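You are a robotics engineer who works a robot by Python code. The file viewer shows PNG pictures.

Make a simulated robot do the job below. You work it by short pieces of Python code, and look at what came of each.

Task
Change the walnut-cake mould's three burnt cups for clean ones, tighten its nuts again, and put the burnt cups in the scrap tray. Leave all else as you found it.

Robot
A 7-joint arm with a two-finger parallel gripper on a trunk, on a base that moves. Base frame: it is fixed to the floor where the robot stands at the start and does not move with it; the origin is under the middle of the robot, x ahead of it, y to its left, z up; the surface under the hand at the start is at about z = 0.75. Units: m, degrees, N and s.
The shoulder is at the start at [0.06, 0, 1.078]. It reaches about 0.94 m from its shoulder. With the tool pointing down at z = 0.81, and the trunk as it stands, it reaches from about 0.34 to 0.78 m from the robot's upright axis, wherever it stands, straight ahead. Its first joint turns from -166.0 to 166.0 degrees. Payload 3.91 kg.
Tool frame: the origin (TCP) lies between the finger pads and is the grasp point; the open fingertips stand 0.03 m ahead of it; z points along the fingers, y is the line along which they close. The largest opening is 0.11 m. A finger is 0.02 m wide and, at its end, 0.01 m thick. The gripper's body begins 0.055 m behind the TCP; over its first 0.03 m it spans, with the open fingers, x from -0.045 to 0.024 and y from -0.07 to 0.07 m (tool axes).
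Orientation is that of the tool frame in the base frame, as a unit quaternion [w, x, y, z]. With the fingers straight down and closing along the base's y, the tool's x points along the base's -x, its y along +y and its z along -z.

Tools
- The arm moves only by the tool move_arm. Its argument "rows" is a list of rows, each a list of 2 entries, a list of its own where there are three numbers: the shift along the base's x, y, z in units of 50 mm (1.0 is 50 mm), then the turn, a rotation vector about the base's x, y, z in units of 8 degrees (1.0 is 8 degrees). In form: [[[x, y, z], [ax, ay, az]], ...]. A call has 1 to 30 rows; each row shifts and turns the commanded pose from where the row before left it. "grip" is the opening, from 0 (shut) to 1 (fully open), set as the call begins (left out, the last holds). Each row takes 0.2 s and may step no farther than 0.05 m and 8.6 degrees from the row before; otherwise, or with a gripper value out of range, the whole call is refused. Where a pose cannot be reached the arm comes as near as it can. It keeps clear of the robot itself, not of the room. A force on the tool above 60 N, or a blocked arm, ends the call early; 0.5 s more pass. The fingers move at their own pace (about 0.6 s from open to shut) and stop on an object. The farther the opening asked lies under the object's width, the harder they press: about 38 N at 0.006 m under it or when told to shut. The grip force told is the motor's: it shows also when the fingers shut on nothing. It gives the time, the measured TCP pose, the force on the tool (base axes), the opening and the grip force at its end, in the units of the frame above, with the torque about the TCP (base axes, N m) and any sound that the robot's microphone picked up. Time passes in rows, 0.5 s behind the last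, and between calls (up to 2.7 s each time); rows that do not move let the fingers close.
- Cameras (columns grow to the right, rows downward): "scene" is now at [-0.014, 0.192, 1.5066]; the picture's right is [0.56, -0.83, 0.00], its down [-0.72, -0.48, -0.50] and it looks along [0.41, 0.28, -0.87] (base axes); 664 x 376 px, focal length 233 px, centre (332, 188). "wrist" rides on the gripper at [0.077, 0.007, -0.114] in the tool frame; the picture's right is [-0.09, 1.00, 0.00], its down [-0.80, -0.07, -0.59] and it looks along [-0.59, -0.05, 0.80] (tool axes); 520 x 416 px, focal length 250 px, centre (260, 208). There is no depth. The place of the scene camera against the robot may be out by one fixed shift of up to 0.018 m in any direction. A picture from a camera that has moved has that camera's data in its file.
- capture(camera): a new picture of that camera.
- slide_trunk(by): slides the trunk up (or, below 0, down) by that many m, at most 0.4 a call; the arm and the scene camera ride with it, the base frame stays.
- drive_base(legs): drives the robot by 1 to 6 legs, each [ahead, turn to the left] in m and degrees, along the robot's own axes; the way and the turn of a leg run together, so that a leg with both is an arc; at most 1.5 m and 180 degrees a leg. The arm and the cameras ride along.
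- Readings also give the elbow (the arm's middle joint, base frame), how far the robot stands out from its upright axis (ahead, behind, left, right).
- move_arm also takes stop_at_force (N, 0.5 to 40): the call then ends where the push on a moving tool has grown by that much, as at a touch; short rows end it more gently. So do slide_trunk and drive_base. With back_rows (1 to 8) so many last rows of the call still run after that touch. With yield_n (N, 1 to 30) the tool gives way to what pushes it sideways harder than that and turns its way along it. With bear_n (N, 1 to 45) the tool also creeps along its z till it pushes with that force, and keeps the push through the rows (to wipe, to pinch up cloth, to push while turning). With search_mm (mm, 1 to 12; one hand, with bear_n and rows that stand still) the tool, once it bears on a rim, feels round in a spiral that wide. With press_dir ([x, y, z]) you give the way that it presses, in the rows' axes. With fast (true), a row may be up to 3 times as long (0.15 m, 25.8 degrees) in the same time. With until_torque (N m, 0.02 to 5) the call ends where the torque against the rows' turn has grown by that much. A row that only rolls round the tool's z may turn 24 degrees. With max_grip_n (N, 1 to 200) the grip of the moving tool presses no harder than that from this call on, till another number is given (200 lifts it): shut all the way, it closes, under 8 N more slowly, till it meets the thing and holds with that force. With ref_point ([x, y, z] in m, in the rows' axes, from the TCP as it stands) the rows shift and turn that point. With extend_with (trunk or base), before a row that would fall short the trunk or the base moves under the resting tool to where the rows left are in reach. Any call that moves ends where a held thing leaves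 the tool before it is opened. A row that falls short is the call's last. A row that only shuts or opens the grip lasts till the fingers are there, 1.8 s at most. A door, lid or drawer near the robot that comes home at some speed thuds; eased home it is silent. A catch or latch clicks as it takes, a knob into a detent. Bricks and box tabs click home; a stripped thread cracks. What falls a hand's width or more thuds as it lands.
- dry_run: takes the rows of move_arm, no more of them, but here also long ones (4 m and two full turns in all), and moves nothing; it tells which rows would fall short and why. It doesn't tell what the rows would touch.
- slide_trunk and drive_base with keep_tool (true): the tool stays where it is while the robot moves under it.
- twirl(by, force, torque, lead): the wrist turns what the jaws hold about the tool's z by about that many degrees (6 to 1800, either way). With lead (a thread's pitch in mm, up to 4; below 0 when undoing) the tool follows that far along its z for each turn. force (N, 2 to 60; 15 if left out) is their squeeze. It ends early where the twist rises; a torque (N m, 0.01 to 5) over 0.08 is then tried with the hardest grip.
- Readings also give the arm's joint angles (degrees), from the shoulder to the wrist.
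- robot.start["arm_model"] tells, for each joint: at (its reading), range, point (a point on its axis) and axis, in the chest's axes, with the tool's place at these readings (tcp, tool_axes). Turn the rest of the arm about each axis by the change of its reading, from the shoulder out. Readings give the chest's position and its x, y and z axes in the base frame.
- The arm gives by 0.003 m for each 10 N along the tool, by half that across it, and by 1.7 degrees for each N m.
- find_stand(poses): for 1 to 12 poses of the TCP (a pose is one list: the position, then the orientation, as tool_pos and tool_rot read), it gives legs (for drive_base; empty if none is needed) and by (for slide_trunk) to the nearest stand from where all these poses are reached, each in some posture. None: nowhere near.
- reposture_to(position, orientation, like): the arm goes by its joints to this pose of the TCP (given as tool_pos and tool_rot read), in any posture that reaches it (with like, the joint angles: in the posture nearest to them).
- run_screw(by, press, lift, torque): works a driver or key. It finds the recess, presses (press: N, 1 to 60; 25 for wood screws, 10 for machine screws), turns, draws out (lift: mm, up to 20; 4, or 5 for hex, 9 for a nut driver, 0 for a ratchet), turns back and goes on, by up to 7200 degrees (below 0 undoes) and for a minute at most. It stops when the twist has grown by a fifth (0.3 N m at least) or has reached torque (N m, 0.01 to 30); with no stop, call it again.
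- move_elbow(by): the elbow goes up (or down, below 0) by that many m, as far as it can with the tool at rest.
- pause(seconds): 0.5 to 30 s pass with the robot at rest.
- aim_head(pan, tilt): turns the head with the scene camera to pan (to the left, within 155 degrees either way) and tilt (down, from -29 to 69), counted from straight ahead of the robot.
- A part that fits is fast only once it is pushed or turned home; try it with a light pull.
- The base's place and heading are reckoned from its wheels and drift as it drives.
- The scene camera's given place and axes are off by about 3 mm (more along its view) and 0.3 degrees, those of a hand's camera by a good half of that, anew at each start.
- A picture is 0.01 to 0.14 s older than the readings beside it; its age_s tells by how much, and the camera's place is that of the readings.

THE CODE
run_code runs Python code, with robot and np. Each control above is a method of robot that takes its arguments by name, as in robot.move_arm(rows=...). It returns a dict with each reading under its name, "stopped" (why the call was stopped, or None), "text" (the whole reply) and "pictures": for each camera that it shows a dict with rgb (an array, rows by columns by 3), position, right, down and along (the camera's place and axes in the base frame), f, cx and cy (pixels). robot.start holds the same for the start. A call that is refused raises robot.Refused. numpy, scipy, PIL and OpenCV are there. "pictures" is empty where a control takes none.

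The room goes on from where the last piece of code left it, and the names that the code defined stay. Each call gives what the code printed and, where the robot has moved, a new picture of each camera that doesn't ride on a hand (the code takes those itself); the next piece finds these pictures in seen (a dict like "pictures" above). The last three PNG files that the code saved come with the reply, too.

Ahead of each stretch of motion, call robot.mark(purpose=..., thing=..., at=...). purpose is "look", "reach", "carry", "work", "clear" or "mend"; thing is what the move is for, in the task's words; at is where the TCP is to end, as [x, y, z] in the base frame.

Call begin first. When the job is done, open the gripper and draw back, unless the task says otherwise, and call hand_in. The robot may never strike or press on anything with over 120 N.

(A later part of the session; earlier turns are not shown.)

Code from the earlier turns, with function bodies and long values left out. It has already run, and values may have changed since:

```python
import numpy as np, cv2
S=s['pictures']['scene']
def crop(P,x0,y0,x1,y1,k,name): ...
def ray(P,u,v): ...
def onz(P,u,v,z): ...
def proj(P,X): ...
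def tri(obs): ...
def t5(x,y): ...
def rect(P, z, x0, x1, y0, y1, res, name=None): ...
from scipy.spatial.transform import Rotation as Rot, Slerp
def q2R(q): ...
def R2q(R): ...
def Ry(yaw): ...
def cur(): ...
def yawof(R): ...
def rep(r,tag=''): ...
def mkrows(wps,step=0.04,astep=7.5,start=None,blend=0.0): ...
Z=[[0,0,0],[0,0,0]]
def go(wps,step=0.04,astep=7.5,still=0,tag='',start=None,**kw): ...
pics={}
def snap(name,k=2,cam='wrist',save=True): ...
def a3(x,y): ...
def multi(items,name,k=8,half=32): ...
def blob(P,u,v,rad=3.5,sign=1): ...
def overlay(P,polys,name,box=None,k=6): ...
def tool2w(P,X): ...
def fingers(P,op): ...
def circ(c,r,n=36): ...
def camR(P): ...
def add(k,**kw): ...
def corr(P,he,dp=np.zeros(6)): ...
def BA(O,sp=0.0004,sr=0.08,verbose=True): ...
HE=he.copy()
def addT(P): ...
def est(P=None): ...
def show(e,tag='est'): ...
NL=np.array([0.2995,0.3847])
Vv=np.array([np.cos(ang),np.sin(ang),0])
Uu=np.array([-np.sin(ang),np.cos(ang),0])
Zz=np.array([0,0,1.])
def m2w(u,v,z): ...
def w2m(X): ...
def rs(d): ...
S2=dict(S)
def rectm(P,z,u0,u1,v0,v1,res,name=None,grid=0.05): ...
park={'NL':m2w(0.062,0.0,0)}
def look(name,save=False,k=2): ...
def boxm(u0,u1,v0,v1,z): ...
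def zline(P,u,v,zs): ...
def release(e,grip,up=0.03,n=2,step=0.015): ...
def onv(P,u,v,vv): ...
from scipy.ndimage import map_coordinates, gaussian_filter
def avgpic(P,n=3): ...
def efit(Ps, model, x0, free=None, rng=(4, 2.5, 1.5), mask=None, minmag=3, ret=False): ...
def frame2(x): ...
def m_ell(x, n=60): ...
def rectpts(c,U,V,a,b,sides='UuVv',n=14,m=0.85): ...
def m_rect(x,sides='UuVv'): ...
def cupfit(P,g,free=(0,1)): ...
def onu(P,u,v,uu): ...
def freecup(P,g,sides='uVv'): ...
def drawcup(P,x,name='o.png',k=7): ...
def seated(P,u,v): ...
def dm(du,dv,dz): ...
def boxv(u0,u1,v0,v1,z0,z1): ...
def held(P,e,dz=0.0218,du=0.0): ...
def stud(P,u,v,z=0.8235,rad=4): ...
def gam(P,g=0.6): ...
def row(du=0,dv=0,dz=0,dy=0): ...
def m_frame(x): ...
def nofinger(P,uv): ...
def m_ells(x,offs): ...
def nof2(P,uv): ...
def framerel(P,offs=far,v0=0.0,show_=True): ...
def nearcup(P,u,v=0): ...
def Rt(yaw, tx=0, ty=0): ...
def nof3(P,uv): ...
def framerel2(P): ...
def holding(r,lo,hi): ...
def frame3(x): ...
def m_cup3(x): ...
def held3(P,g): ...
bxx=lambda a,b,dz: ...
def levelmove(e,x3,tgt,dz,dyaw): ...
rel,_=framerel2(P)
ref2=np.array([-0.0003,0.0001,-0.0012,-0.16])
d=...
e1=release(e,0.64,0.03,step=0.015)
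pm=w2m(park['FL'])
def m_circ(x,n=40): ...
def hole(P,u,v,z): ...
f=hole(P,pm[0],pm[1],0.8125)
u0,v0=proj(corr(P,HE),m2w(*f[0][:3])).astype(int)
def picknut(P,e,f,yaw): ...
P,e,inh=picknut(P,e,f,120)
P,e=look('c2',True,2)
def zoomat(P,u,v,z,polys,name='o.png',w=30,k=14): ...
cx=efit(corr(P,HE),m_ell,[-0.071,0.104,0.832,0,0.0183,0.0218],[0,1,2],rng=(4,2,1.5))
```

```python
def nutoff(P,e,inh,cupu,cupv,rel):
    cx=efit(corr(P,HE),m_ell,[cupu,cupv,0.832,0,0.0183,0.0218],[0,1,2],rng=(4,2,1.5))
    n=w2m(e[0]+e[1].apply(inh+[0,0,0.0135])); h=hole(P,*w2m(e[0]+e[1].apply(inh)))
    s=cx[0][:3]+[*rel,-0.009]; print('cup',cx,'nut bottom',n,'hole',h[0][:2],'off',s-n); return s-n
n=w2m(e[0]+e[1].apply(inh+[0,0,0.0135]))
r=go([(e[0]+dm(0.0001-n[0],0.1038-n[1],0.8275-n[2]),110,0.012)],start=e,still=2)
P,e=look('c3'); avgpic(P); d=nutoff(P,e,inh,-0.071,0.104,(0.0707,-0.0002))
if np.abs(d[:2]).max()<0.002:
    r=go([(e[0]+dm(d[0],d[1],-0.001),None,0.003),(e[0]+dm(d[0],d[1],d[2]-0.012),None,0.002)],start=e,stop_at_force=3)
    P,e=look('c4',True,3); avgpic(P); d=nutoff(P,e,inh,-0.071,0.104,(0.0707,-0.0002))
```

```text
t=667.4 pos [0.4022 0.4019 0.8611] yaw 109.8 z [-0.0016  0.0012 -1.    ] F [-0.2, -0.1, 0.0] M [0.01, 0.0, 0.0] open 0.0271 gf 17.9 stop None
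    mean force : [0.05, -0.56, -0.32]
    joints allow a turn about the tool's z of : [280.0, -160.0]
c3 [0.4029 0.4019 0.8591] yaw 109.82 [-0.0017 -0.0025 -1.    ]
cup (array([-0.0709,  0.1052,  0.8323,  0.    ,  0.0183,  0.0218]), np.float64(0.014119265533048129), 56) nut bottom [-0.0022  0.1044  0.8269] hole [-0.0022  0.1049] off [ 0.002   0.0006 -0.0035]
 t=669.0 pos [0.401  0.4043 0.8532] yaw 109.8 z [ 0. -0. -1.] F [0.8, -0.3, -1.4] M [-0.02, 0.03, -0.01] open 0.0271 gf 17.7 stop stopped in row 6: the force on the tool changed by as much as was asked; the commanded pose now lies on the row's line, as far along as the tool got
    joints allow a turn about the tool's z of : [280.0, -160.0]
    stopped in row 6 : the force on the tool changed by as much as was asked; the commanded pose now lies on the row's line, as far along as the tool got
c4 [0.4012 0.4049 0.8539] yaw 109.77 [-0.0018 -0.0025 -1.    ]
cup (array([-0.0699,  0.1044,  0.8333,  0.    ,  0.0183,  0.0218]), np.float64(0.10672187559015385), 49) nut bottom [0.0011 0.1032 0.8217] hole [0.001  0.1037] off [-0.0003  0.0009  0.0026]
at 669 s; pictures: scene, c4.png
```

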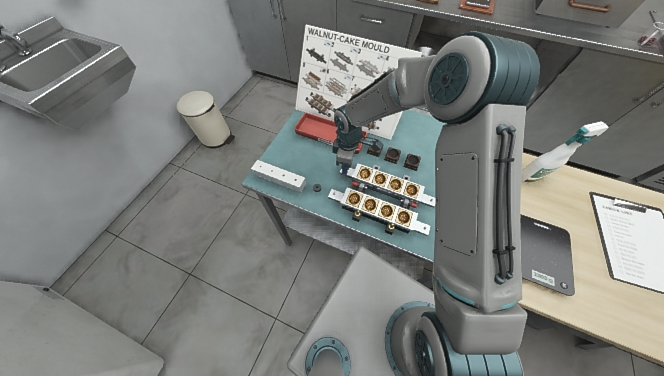

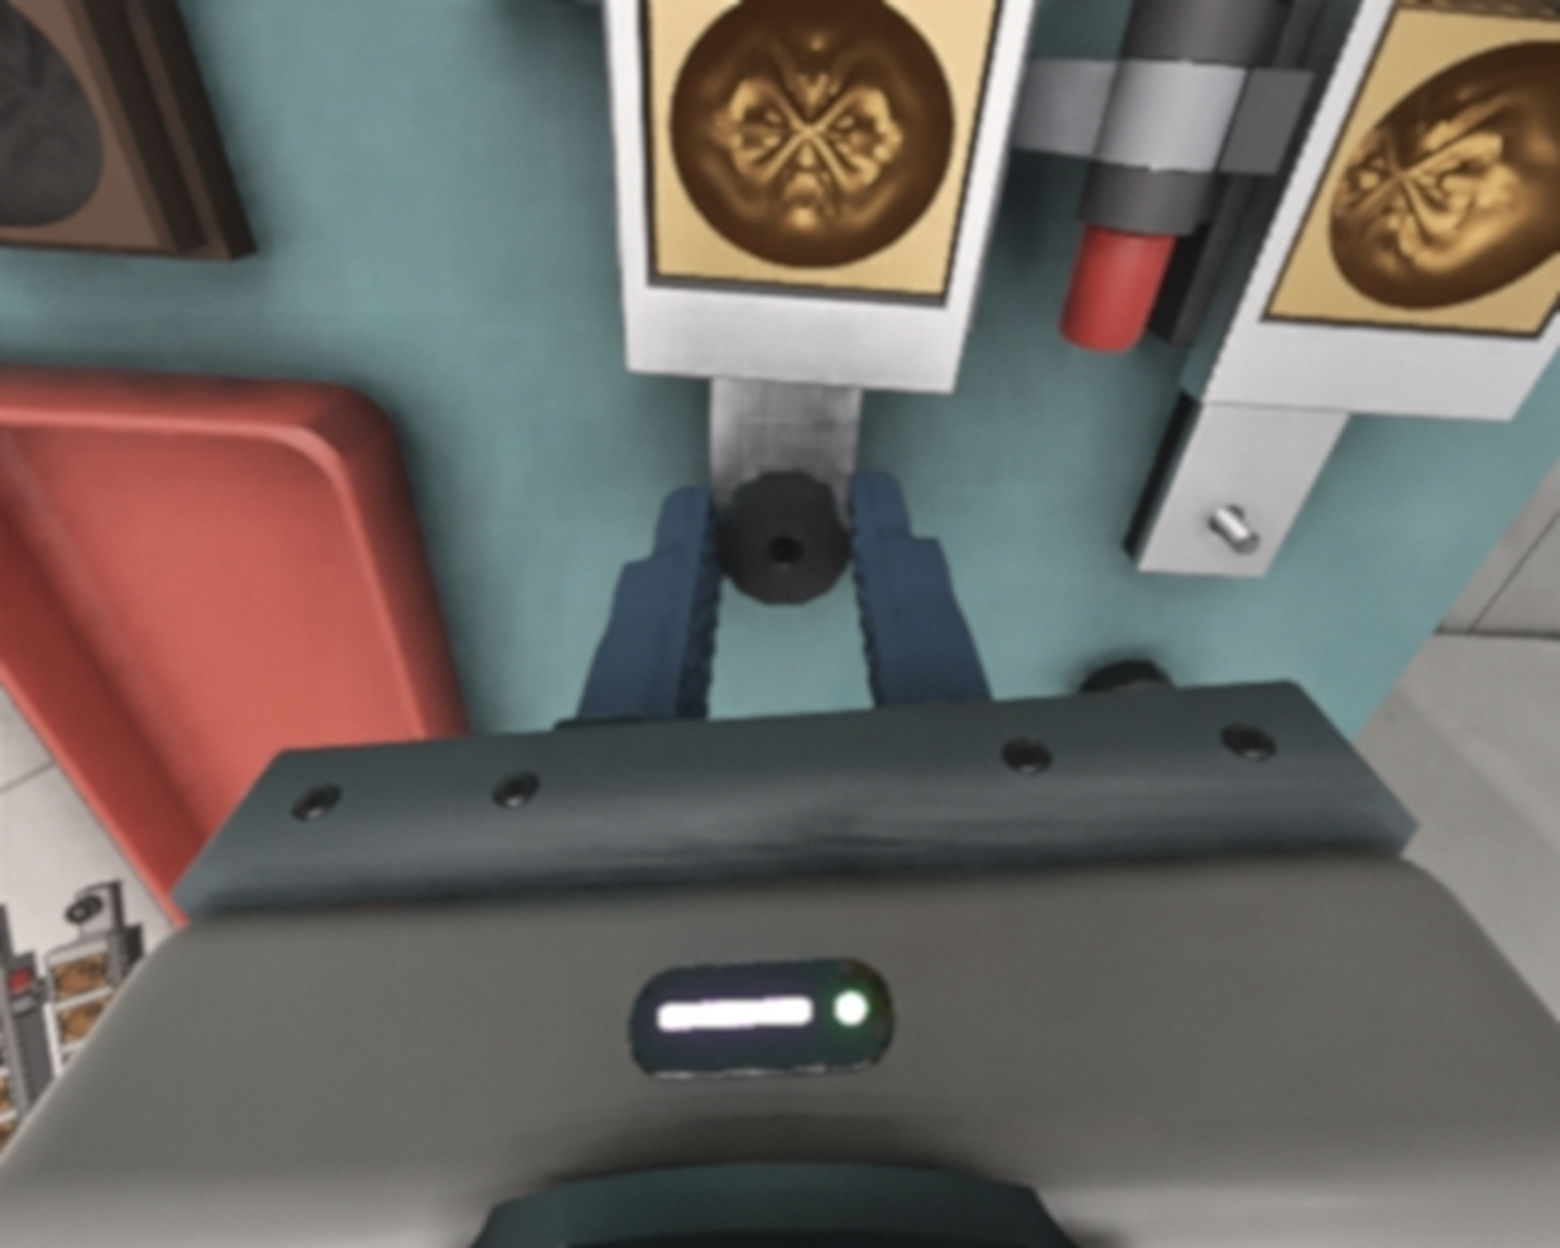

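```python
obs=[]
for n in ('X1','X2','X3','P7','V2','c1','c2'):
    P_=pics[n]; h=hole(P_,0.062,0.0,0.812); Pc=corr(P_,HE); uv=proj(Pc,m2w(*h[0][:3])); obs.append((Pc,*uv)); print(n,h)
x_,rs_=tri(obs); print(w2m(x_),rs_)
# near-left stud tip, seen in several pictures
multi([(pics[n],*proj(corr(pics[n],HE),m2w(0,0,0.818))) for n in ('X1','X2','c1','c2','c4','H')],'m.png',k=16,half=16)
for n in ('X1','X2','c1','c2','c4','H'): print(n,[proj(corr(pics[n],HE),m2w(0,0,z)) for z in (0.8105,0.8235)])
```

```text
X1 (array([ 0.0623, -0.    ,  0.812 ,  0.0036]), np.float64(0.22815680385058365), 40)
X2 (array([0.0622, 0.0012, 0.812 , 0.0034]), np.float64(0.251834258312014), 40)
X3 (array([0.0625, 0.0012, 0.812 , 0.0038]), np.float64(0.12588786640558763), 40)
P7 (array([ 0.0622, -0.0011,  0.812 ,  0.004 ]), np.float64(0.1173108669161997), 40)
V2 (array([0.0623, 0.001 , 0.812 , 0.0039]), np.float64(0.0999872282208457), 40)
c1 (array([ 0.0618, -0.0009,  0.812 ,  0.0035]), np.float64(0.23862975255676097), 40)
c2 (array([ 0.0624, -0.001 ,  0.812 ,  0.0033]), np.float64(0.11217330369388369), 40)
[ 0.0622 -0.      0.8119] [array([-0.1, -0.1]), array([ 1.9, -1. ]), array([-0.6,  1.1]), array([-1.8, -0.2]), array([1.5, 0.1]), array([-1.3,  0.2]), array([-1.1, -0.3])]
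tile origin 388 44
tile origin 416 54
tile origin 371 91
tile origin 398 130
tile origin 396 161
tile origin 350 165
X1 [array([397.7745,  58.2453]), array([408.1841,  60.6592])]
X2 [array([424.0363,  68.1818]), array([438.387 ,  72.1335])]
c1 [array([382.1227, 104.3442]), array([390.8264, 109.9386])]
c2 [array([409.0759, 142.1014]), array([418.5807, 149.6083])]
c4 [array([406.6086, 171.8504]), array([415.928 , 181.0569])]
H [array([361.6576, 174.6249]), array([369.2491, 185.6356])]
at 669 s; pictures: m.png
```

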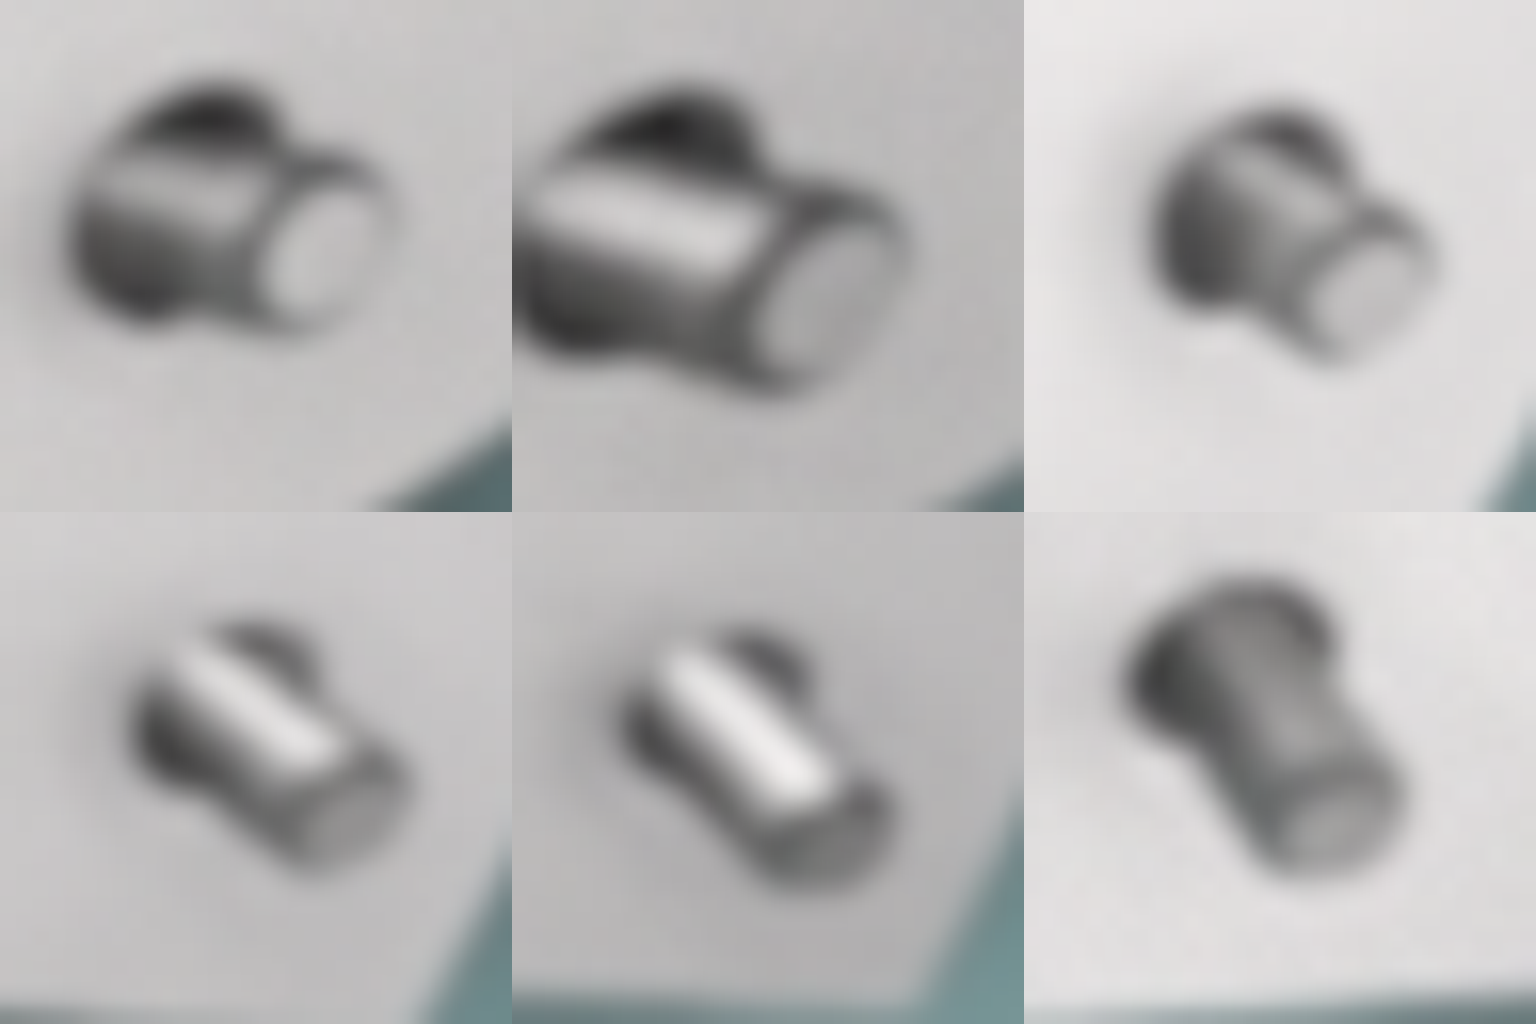

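```python
e=est(pics['c4']); inh=inh+[-0.0003,0,0.0006]
rows=[row(-0.0003,0.0004),row(-0.0003,0.0004)]+[Z]*10
r=rep(robot.move_arm(rows=rows,bear_n=3))
P,e=look('c5',True,3); avgpic(P); d=nutoff(P,e,inh,-0.071,0.104,(0.0707,-0.0002))
```

```text
t=671.5 pos [0.4019 0.4042 0.8473] yaw 109.8 z [ 0. -0. -1.] F [-2.3, -2.3, 2.8] M [-0.06, 0.03, 0.01] open 0.0271 gf 17.7 stop None
    mean force : [-1.16, -1.91, 0.95]
    joints allow a turn about the tool's z of : [280.0, -160.0]
c5 [0.4034 0.4031 0.8483] yaw 109.84 [-0.0004 -0.0022 -1.    ]
cup (array([-0.0718,  0.1062,  0.8338,  0.    ,  0.0183,  0.0218]), np.float64(0.01247609885969378), 49) nut bottom [-0.0009  0.1051  0.8154] hole [-0.001   0.1052] off [-0.0002  0.0009  0.0094]
at 672 s; pictures: scene, c5.png
```

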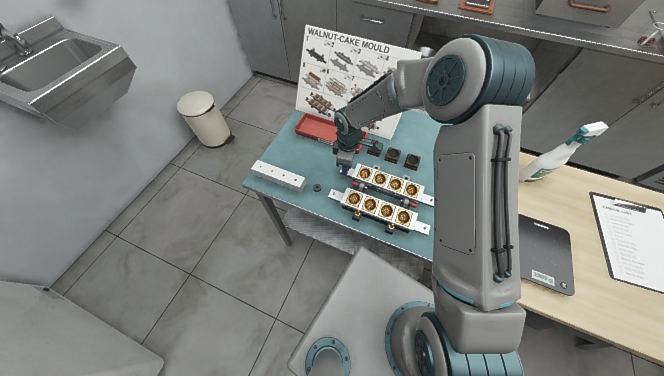

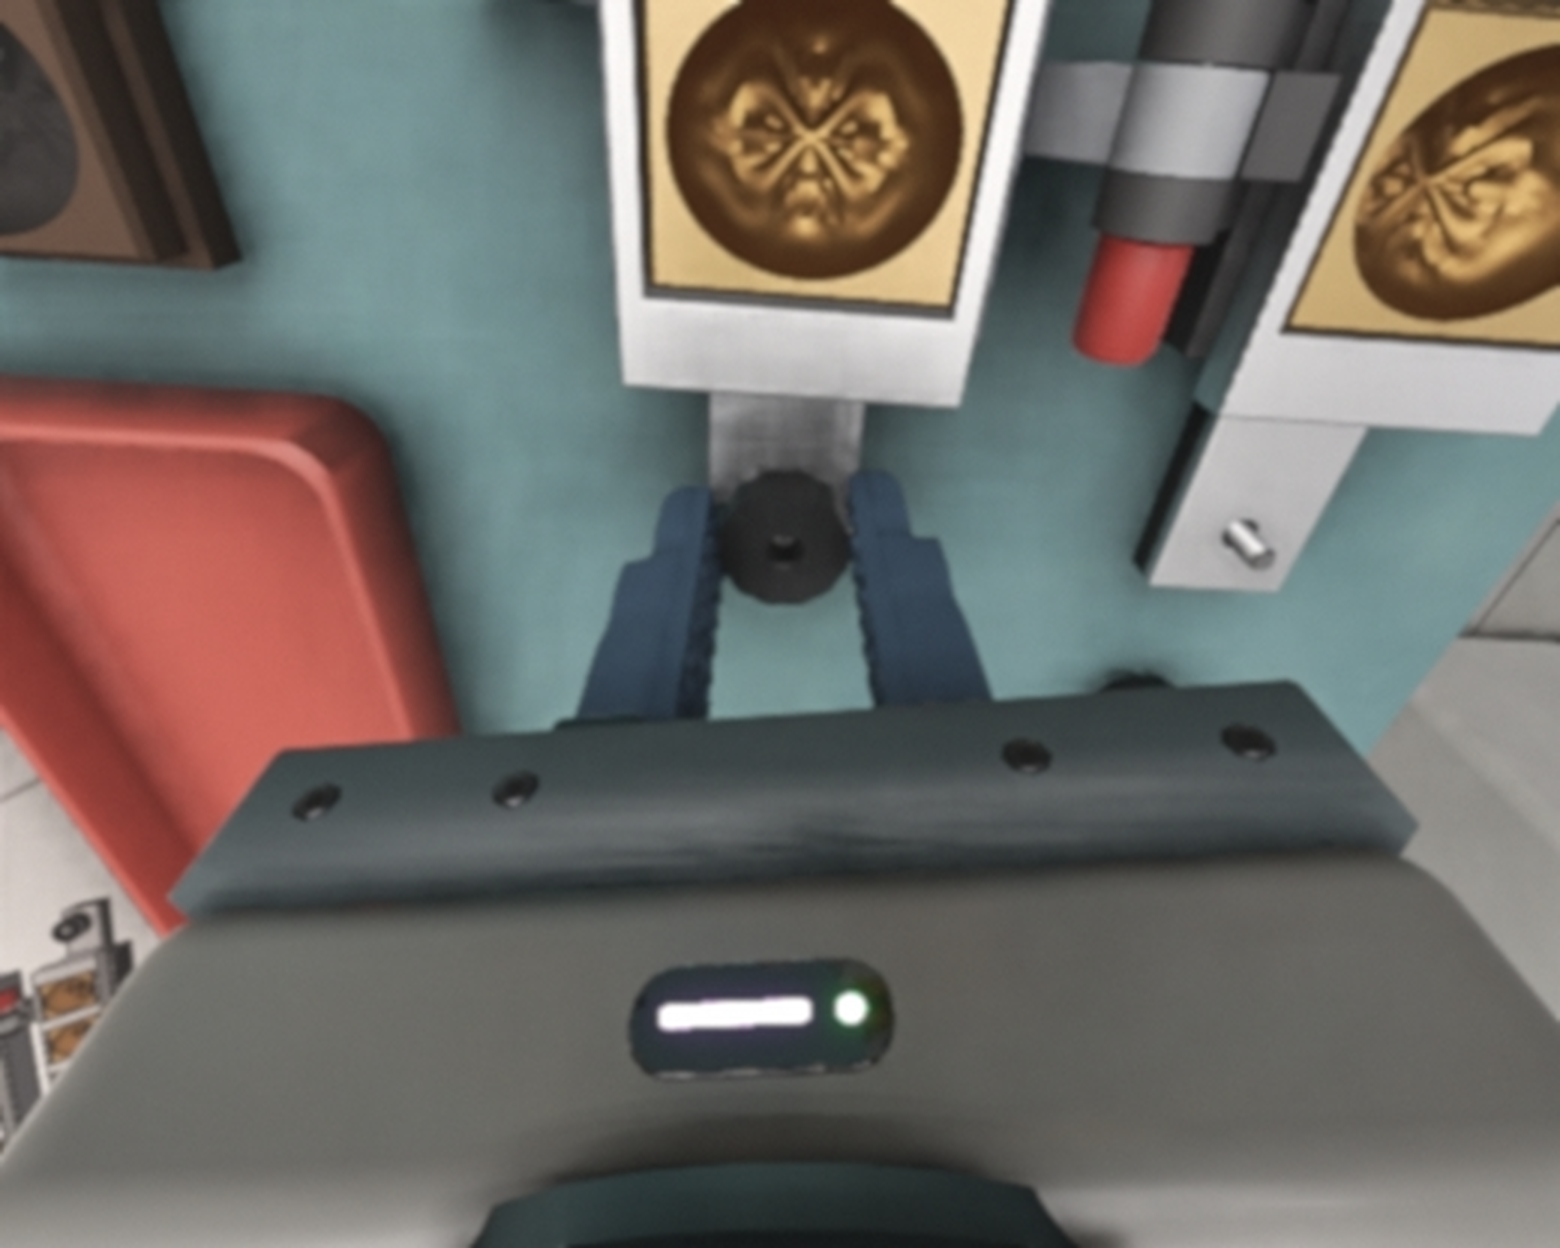

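```python
robot.mark(purpose='work',thing='far left nut: tighten',at=m2w(0,0.104,0.843).tolist())
r=rep(robot.twirl(by=1800,force=15,torque=0.6,lead=1.0)); print(r['text'])
P,e=look('c6',True,3)
```

```text
t=729.8 pos [0.4011 0.4037 0.8424] yaw -150.5 z [-0.0059  0.0067 -1.    ] F [0.5, 0.1, 0.5] M [0.01, -0.01, 0.01] open 0.0422 gf 0.0 stop None
    mean force : [0.52, 0.29, -0.18]
    fingers rolled : 1160.0
    strokes : 7
clock: 729.8
tool_pos: [0.4011, 0.4037, 0.8424]
tool_rot: [-0.004, 0.967, 0.255, -0.002]
contact_force: [0.5, 0.1, 0.5]
mean force: [0.52, 0.29, -0.18]
moment: [0.01, -0.01, 0.01]
opening: 0.0422
gripper_force: 0.0
joint angles: [-75.7, 52.4, -36.7, 99.7, 44.4, 43.4, 166.3]
elbow: [0.1602, 0.3055, 1.2861]
trunk travel left (down, up): [-0.522, 0.088]
robot x, y, heading: [-0.0024, 0.0, 0.0]
stands out: [0.499, 0.25, 0.464, 0.258]
chest position: [0.0004, -0.0003, 1.0781]
chest axes: [[1.0, 0.0002, 0.0], [-0.0002, 1.0, -0.0003], [0.0, 0.0003, 1.0]]
head pan, tilt: [33.8, 60.3]
fingers rolled: 1160.0
strokes: 7
c6 [0.4012 0.4016 0.8439] yaw -150.36 [-0.0059  0.0063 -1.    ]
at 730 s; pictures: scene, c6.png
```

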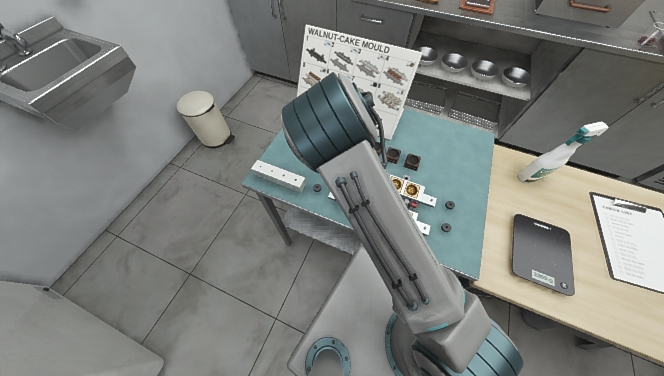

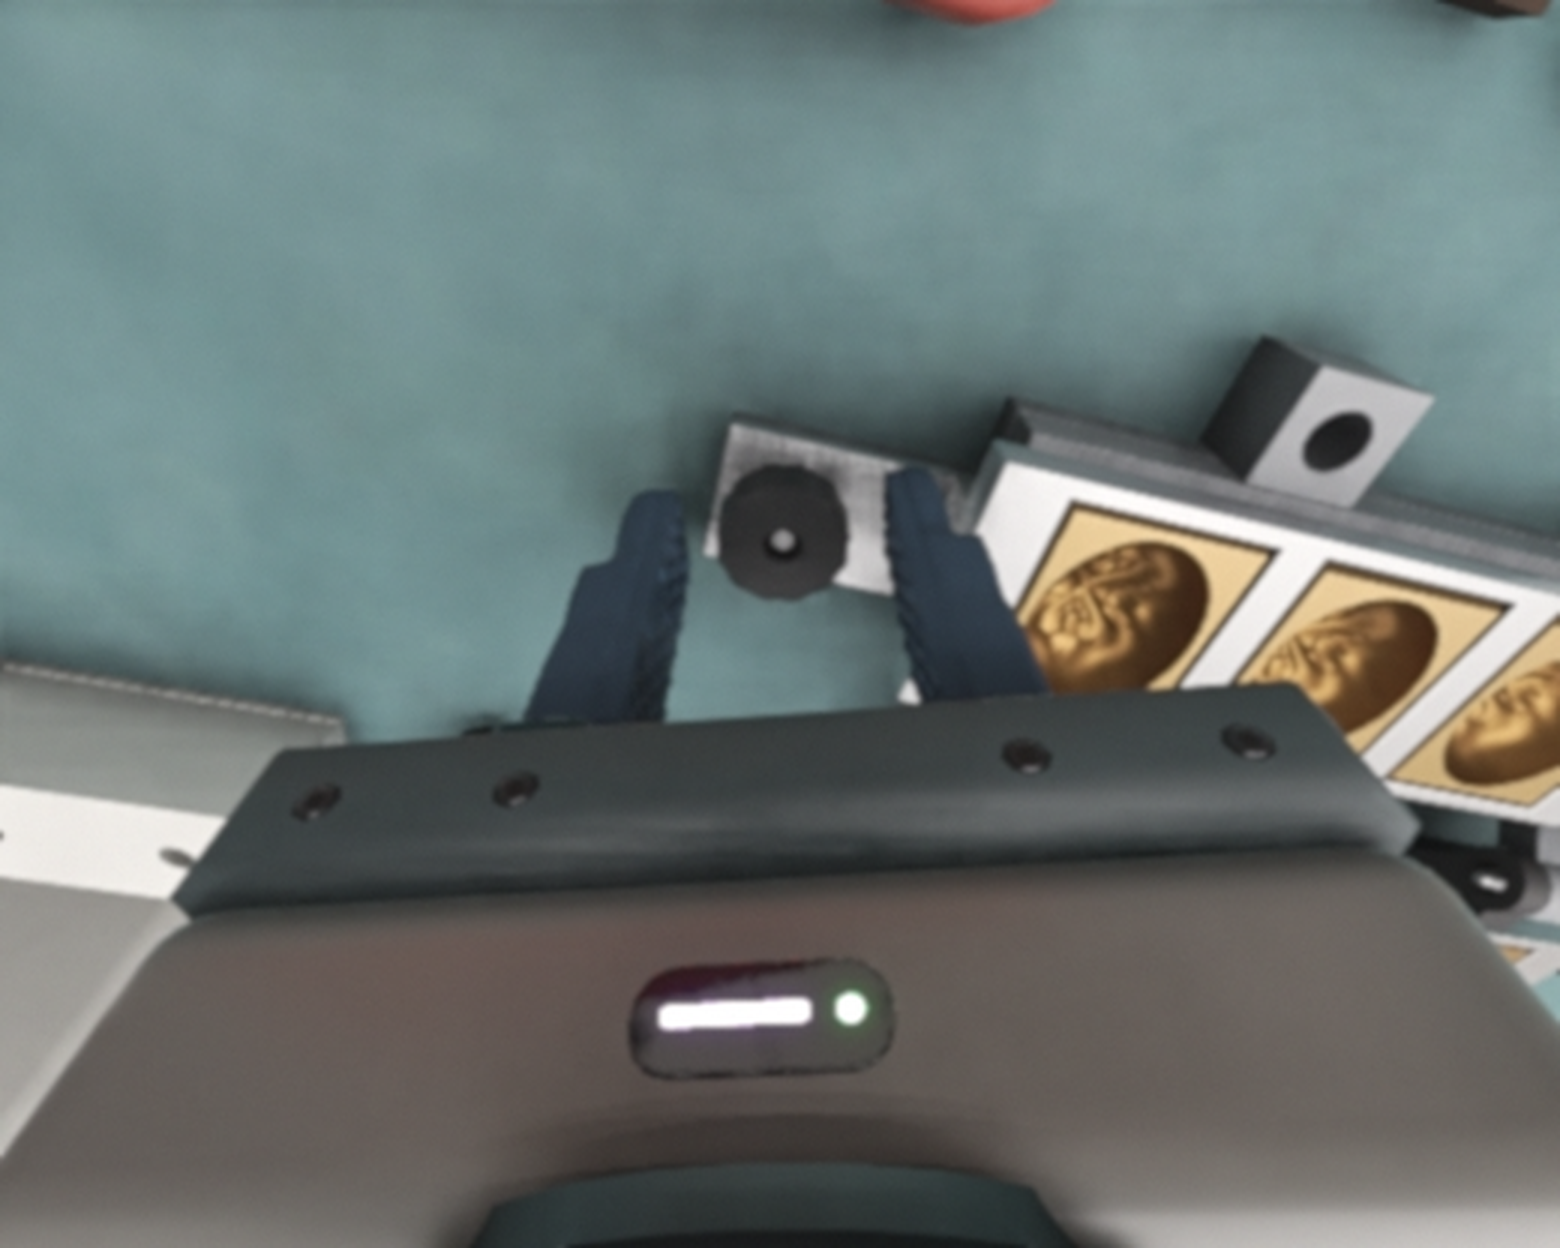

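```python
r=rep(robot.twirl(by=900,force=15,torque=0.6,lead=1.0)); print(r['text'])
P,e=look('c7',True,3)
```

```text
t=796.1 pos [0.4034 0.4026 0.8442] yaw -174.7 z [ 0.0034  0.0122 -0.9999] F [3.7, 23.4, -2.7] M [0.63, 0.06, 0.32] open 0.0923 gf 0.1 stop None
    mean force : [0.21, 19.12, -0.71]
    fingers rolled : 322.0
    strokes : 6
clock: 796.1
tool_pos: [0.4034, 0.4026, 0.8442]
tool_rot: [-0.006, 0.999, 0.046, 0.002]
contact_force: [3.7, 23.4, -2.7]
mean force: [0.21, 19.12, -0.71]
moment: [0.63, 0.06, 0.32]
opening: 0.0923
gripper_force: 0.1
joint angles: [-95.6, 79.5, -77.0, 102.2, 83.5, 75.1, 169.8]
elbow: [0.0594, 0.3762, 1.1368]
trunk travel left (down, up): [-0.522, 0.088]
robot x, y, heading: [-0.0023, 0.0, 0.0]
stands out: [0.505, 0.25, 0.475, 0.258]
chest position: [0.0016, 0.0103, 1.0774]
chest axes: [[1.0, -0.0003, -0.0004], [0.0003, 0.9999, -0.0113], [0.0004, 0.0113, 0.9999]]
head pan, tilt: [33.8, 60.3]
fingers rolled: 322.0
strokes: 6
c7 [0.4036 0.4017 0.8434] yaw -174.47 [ 0.0027  0.0108 -0.9999]
at 796 s; pictures: scene, c7.png
```

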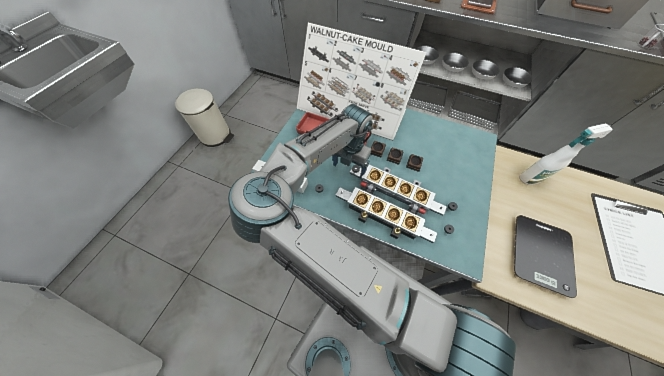

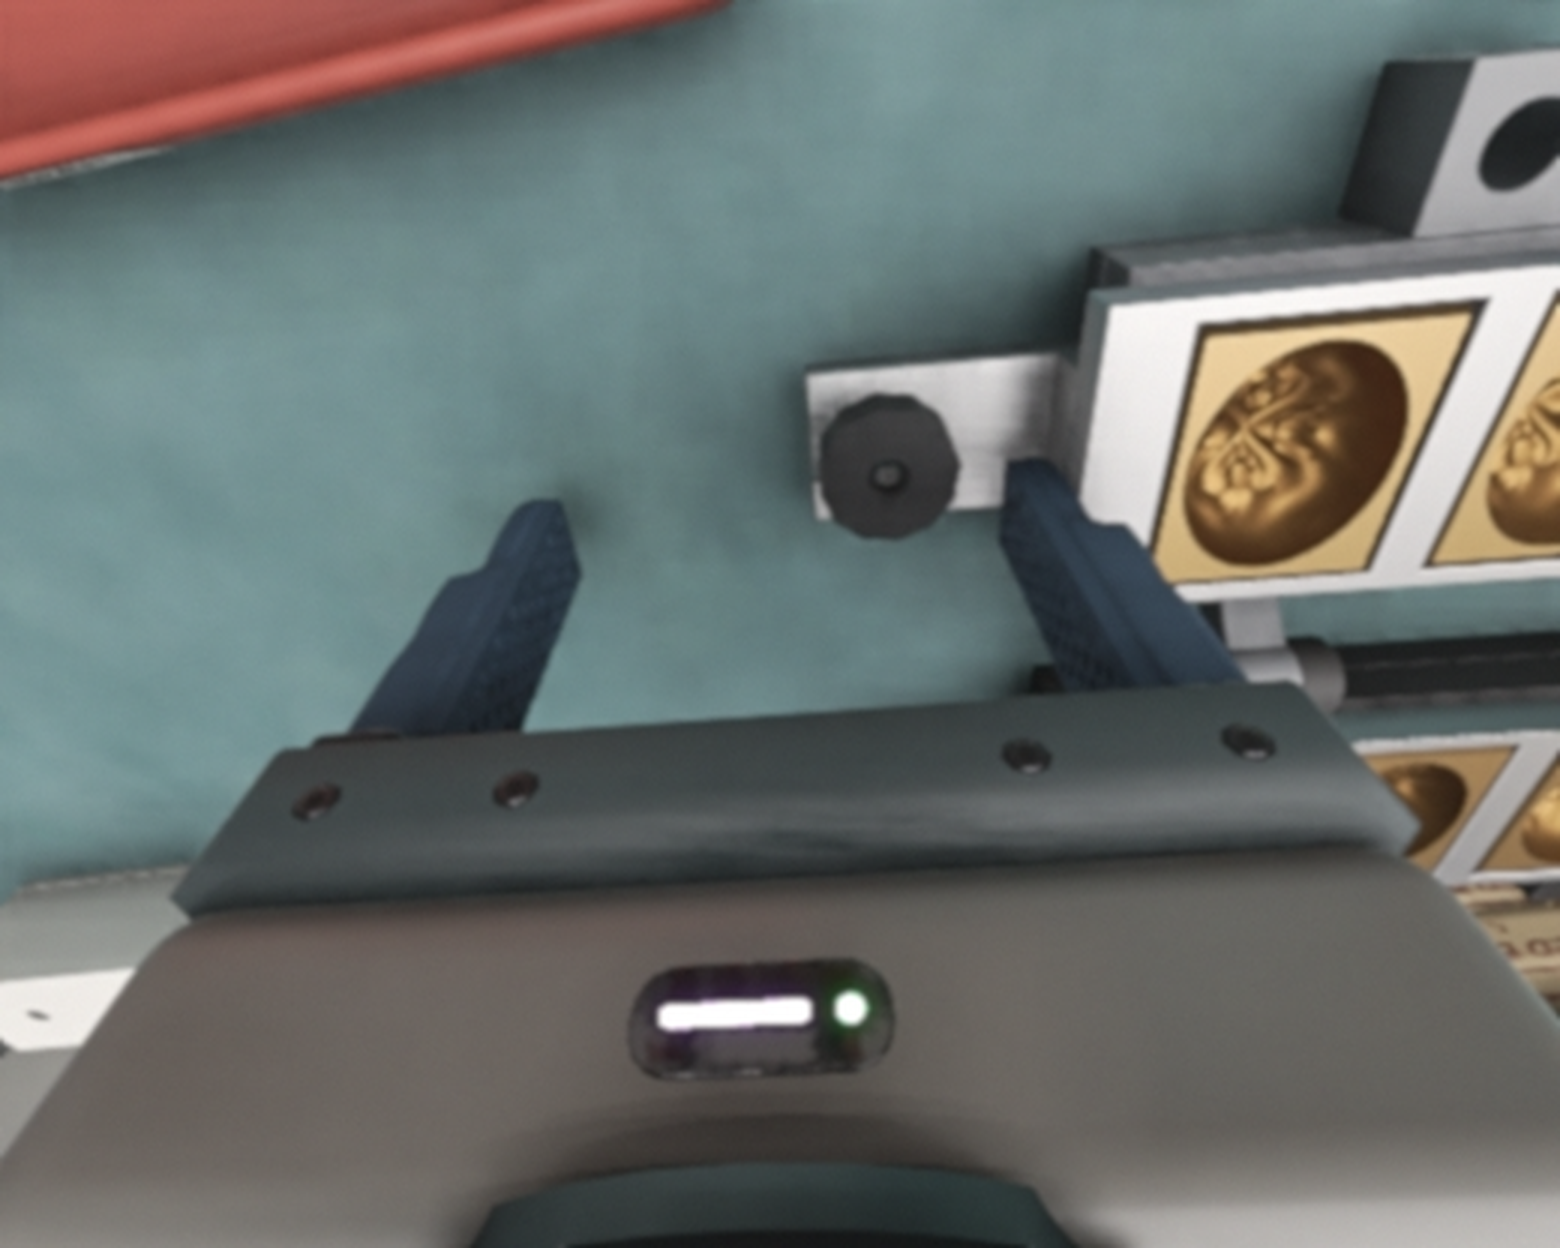

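```python
robot.mark(purpose='mend',thing='far left nut',at=[0.405,0.41,0.88])
p0=e[0]
rows=[[[0,0.07,0],[0,0,0]],[[0,0.07,0.02],[0,0,0]],[[0,0,0.2],[0,0,0]],[[0,0,0.25],[0,0,0]],[[0,0,0.25],[0,0,0]],Z,Z]
r=rep(robot.move_arm(rows=rows)); print(r['text'])
P,e=look('c8',True,3); avgpic(P)
Sx=snap('S3',cam='scene',save=False)
def Scorr(Sx): Q=dict(Sx); Q['position']=np.array(Sx['position'])+(S2['position']-S['position']); return Q
_=rectm(Scorr(Sx),0.825,-0.46,0.30,-0.12,0.34,0.0006,'top.png')
```

```text
t=798.9 pos [0.4015 0.4025 0.8798] yaw -175.1 z [ 0.0106 -0.0136 -0.9999] F [-0.4, 0.1, 0.2] M [-0.01, 0.0, 0.01] open 0.095 gf 0.1 stop None
    mean force : [-0.02, -0.21, 0.2]
    joints allow a turn about the tool's z of : [0.0, -340.0]
clock: 798.9
tool_pos: [0.4015, 0.4025, 0.8798]
tool_rot: [0.007, 0.999, 0.043, 0.005]
contact_force: [-0.4, 0.1, 0.2]
mean force: [-0.02, -0.21, 0.2]
moment: [-0.01, 0.0, 0.01]
opening: 0.095
gripper_force: 0.1
joint angles: [-97.5, 89.4, -92.8, 99.8, 88.1, 92.0, 172.7]
elbow: [0.0487, 0.3814, 1.07]
joints allow a turn about the tool's z of: [0.0, -340.0]
trunk travel left (down, up): [-0.522, 0.088]
robot x, y, heading: [-0.0024, 0.0, 0.0]
stands out: [0.502, 0.25, 0.467, 0.258]
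chest position: [-0.0006, -0.0006, 1.0612]
chest axes: [[1.0, 0.0002, 0.0002], [-0.0002, 1.0, 0.0001], [-0.0002, -0.0001, 1.0]]
head pan, tilt: [33.8, 60.3]
c8 [0.4007 0.4002 0.8792] yaw -175.03 [ 0.0103 -0.0137 -0.9999]
at 799 s; pictures: scene, c8.png, top.png
```

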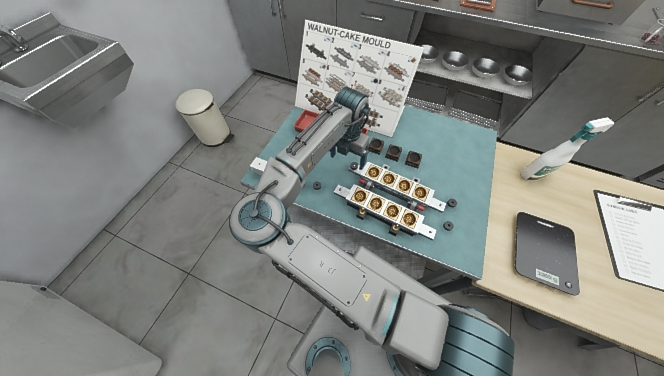

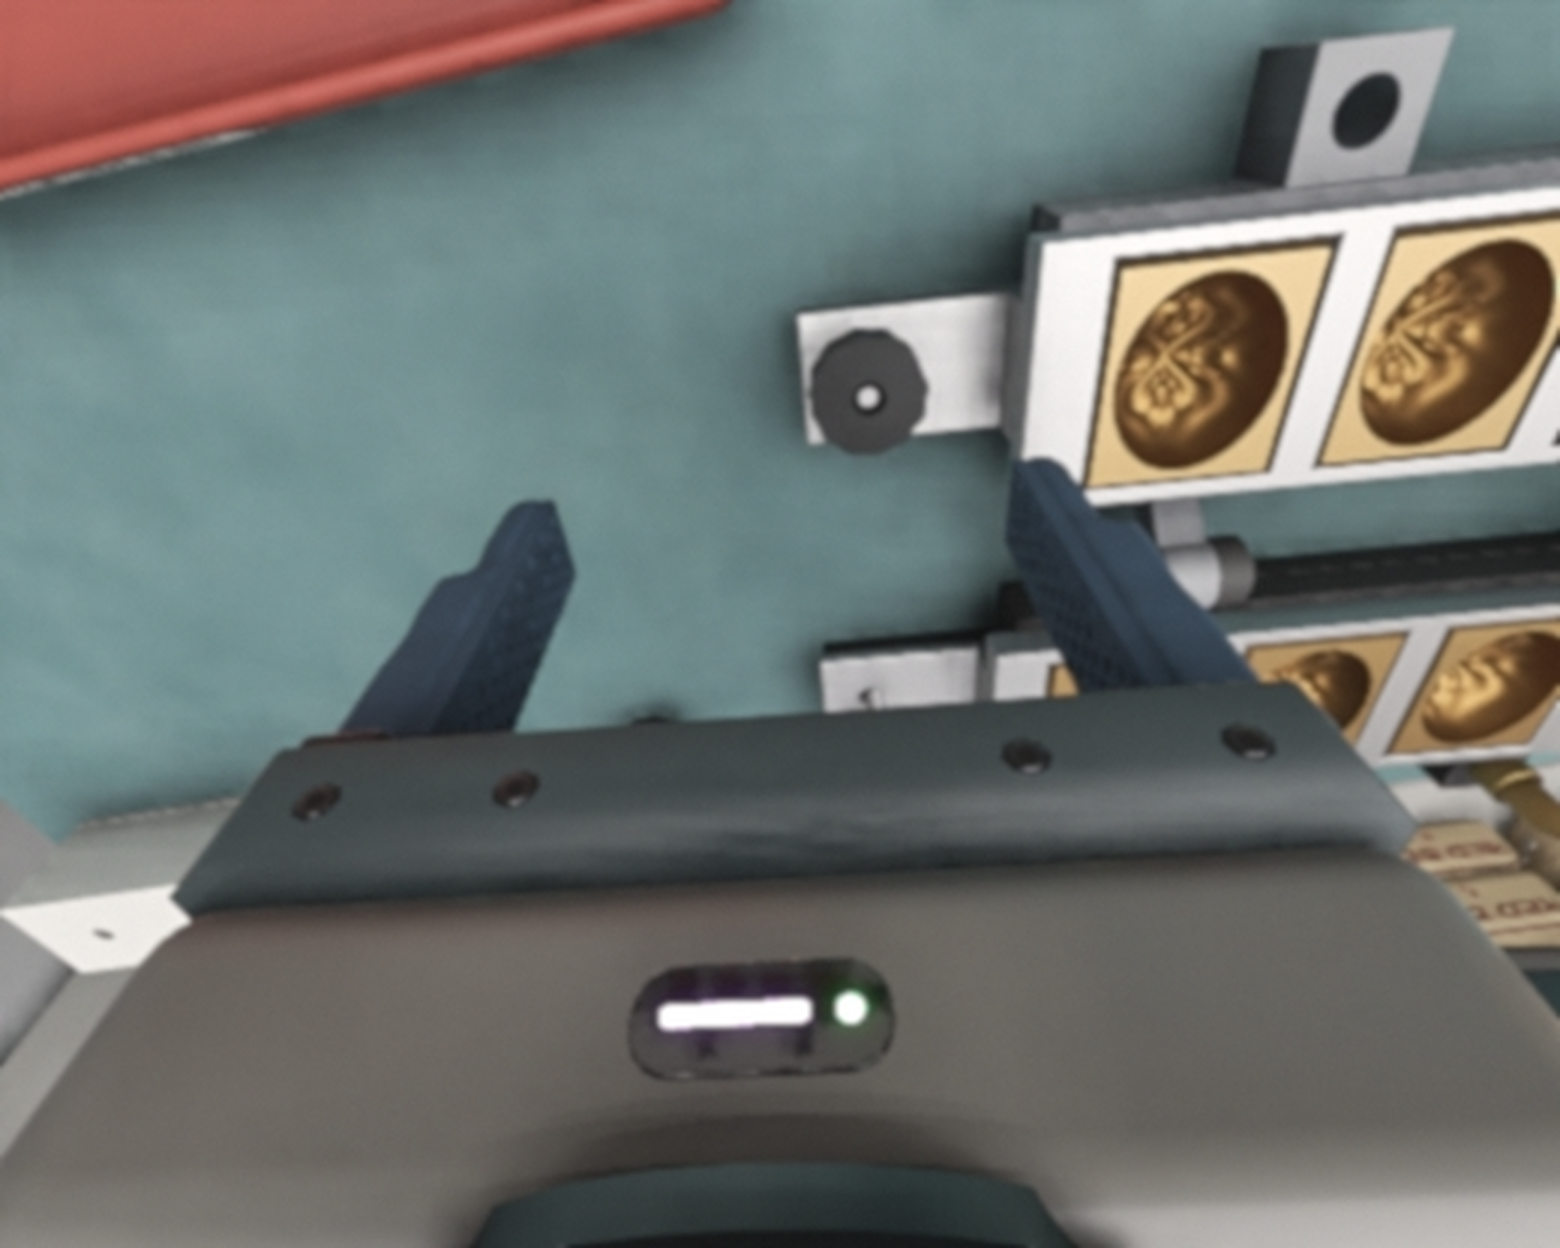

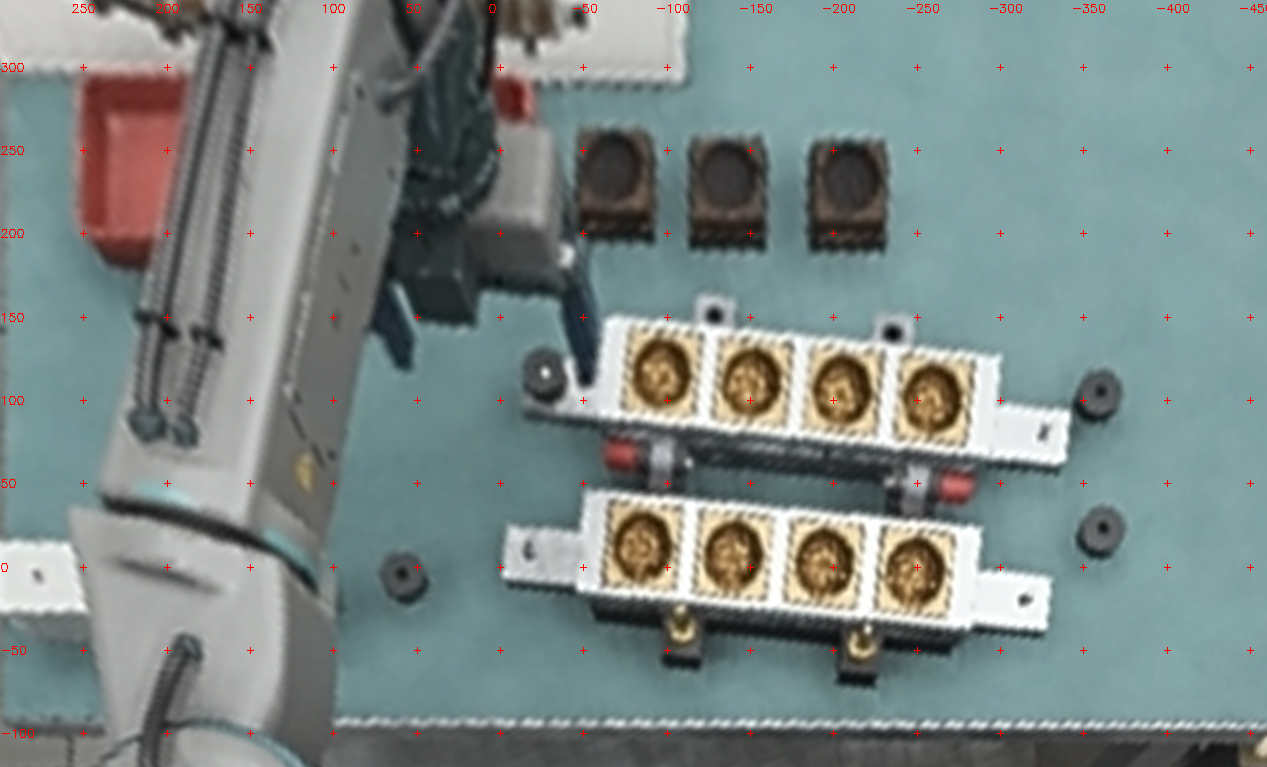

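```python
OLD=dict(NL=NL.copy(),ang=10.8,Uu=Uu.copy(),Vv=Vv.copy())
def o2w(u,v,z): return np.r_[OLD['NL'],0]+u*OLD['Uu']+v*OLD['Vv']+z*Zz
P=pics['c8']; Pc=corr(P,HE)
s=w2m(onz(Pc,*blob(P,868/3,397/3,3.5),0.8235)); print('FL stud',s)
a=efit(Pc,lambda x:m_ells(x,[(-0.071,0),(-0.125,0)]),[s[0],s[1],0.832,-5.5],[0,1,2,3],rng=(6,4,2,1.5)); print(a)
Sc=Scorr(pics['S3'])
for n,(x_,y_) in dict(FL=(545,372),NL=(528,548),NR=(1026,598),FR=(1046,430)).items(): print(n,0.30-x_*0.0006,0.34-y_*0.0006)
def setframe(u,v,dyaw):  # new place of the far left stud in the present frame, and turn
    global NL,Uu,Vv,ANG
    FLn=m2w(u,v,0); ANG=np.degrees(np.arctan2(Vv[1],Vv[0]))+dyaw; an=np.radians(ANG)
    Vv=np.array([np.cos(an),np.sin(an),0]); Uu=np.array([-np.sin(an),np.cos(an),0]); NL=(FLn-0.104*Vv)[:2]; print('frame',NL,ANG)
setframe(s[0],s[1],a[0][3])
print('centre moved',m2w(-0.152,0.052,0)-o2w(-0.152,0.052,0))
overlay(Pc,[m_ell([u,v,0.832,0,0.0183,0.0218])[0] for u in(-0.071,-0.125,-0.179) for v in (0,0.104)]+[m_circ([0,0.104,0.8235,0.013])[0]],'o.png',(250,60,520,260),5)
for k in ('NL','NR','FR'): print(k,w2m(park[k]))
```

```text
FL stud [-0.0272  0.1169  0.8235]
(array([-0.0275,  0.1164,  0.8316, -5.3743]), np.float64(0.1260498281548747), 90)
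FL -0.02699999999999997 0.11680000000000004
NL -0.01679999999999998 0.011200000000000043
NR -0.31559999999999994 -0.018799999999999928
FR -0.32759999999999995 0.08200000000000007
frame [0.3159 0.37  ] 5.4256558395093855
centre moved [ 0.003  -0.0215  0.    ]
NL [ 0.0778 -0.02    0.8318]
NR [-0.3452  0.0479  0.8339]
FR [-0.3345  0.133   0.8318]
at 799 s; pictures: o.png
```

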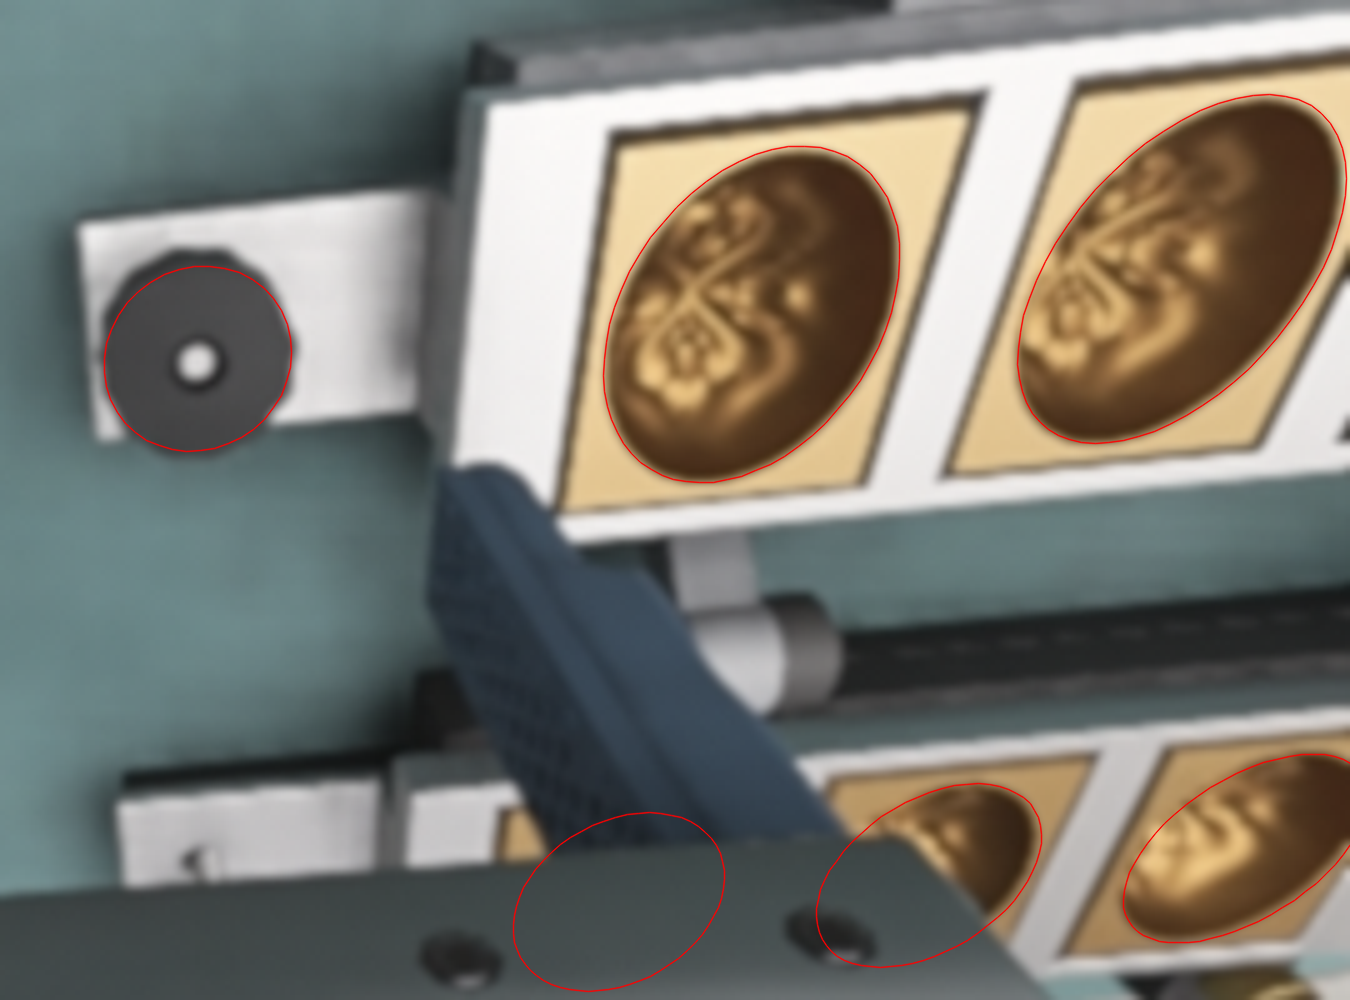

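```python
e=est(pics['c8']); t=m2w(0,0.104,0.872)
robot.mark(purpose='mend',thing='far left nut',at=m2w(0,0.104,0.8435).tolist())
r=go([(e[0]+(t-e[0])*0.3+[0,0,0.006],-102),(e[0]+(t-e[0])*0.7+[0,0,0.006],-29),(t,44)],astep=8.4,start=e,still=2,grip=0.35)
print(r['joint angles'],r['elbow'],r['chest position'])
P,e=look('d1',True,2); s=stud(P,0,0.104,rad=3.5); print(s,w2m(e[0]))
```

```text
t=805.5 pos [0.4222 0.3812 0.8729] yaw 43.8 z [ 0.0011  0.0026 -1.    ] F [0.3, 0.6, -0.2] M [-0.01, 0.0, -0.01] open 0.0385 gf 0.1 stop None
    mean force : [0.06, -0.22, -0.1]
    joints allow a turn about the tool's z of : [220.0, -120.0]
[-94.3, 86.5, -88.9, 100.7, 87.0, 88.3, -50.1] [0.0703, 0.3823, 1.0861] [0.0004, 0.0011, 1.0632]
d1 [0.4219 0.3807 0.8728] yaw 43.73 [ 0.0022  0.0039 -1.    ]
[0.0002 0.1038 0.8235] [0.0006 0.1066 0.8728]
at 805 s; pictures: scene, d1.png
```

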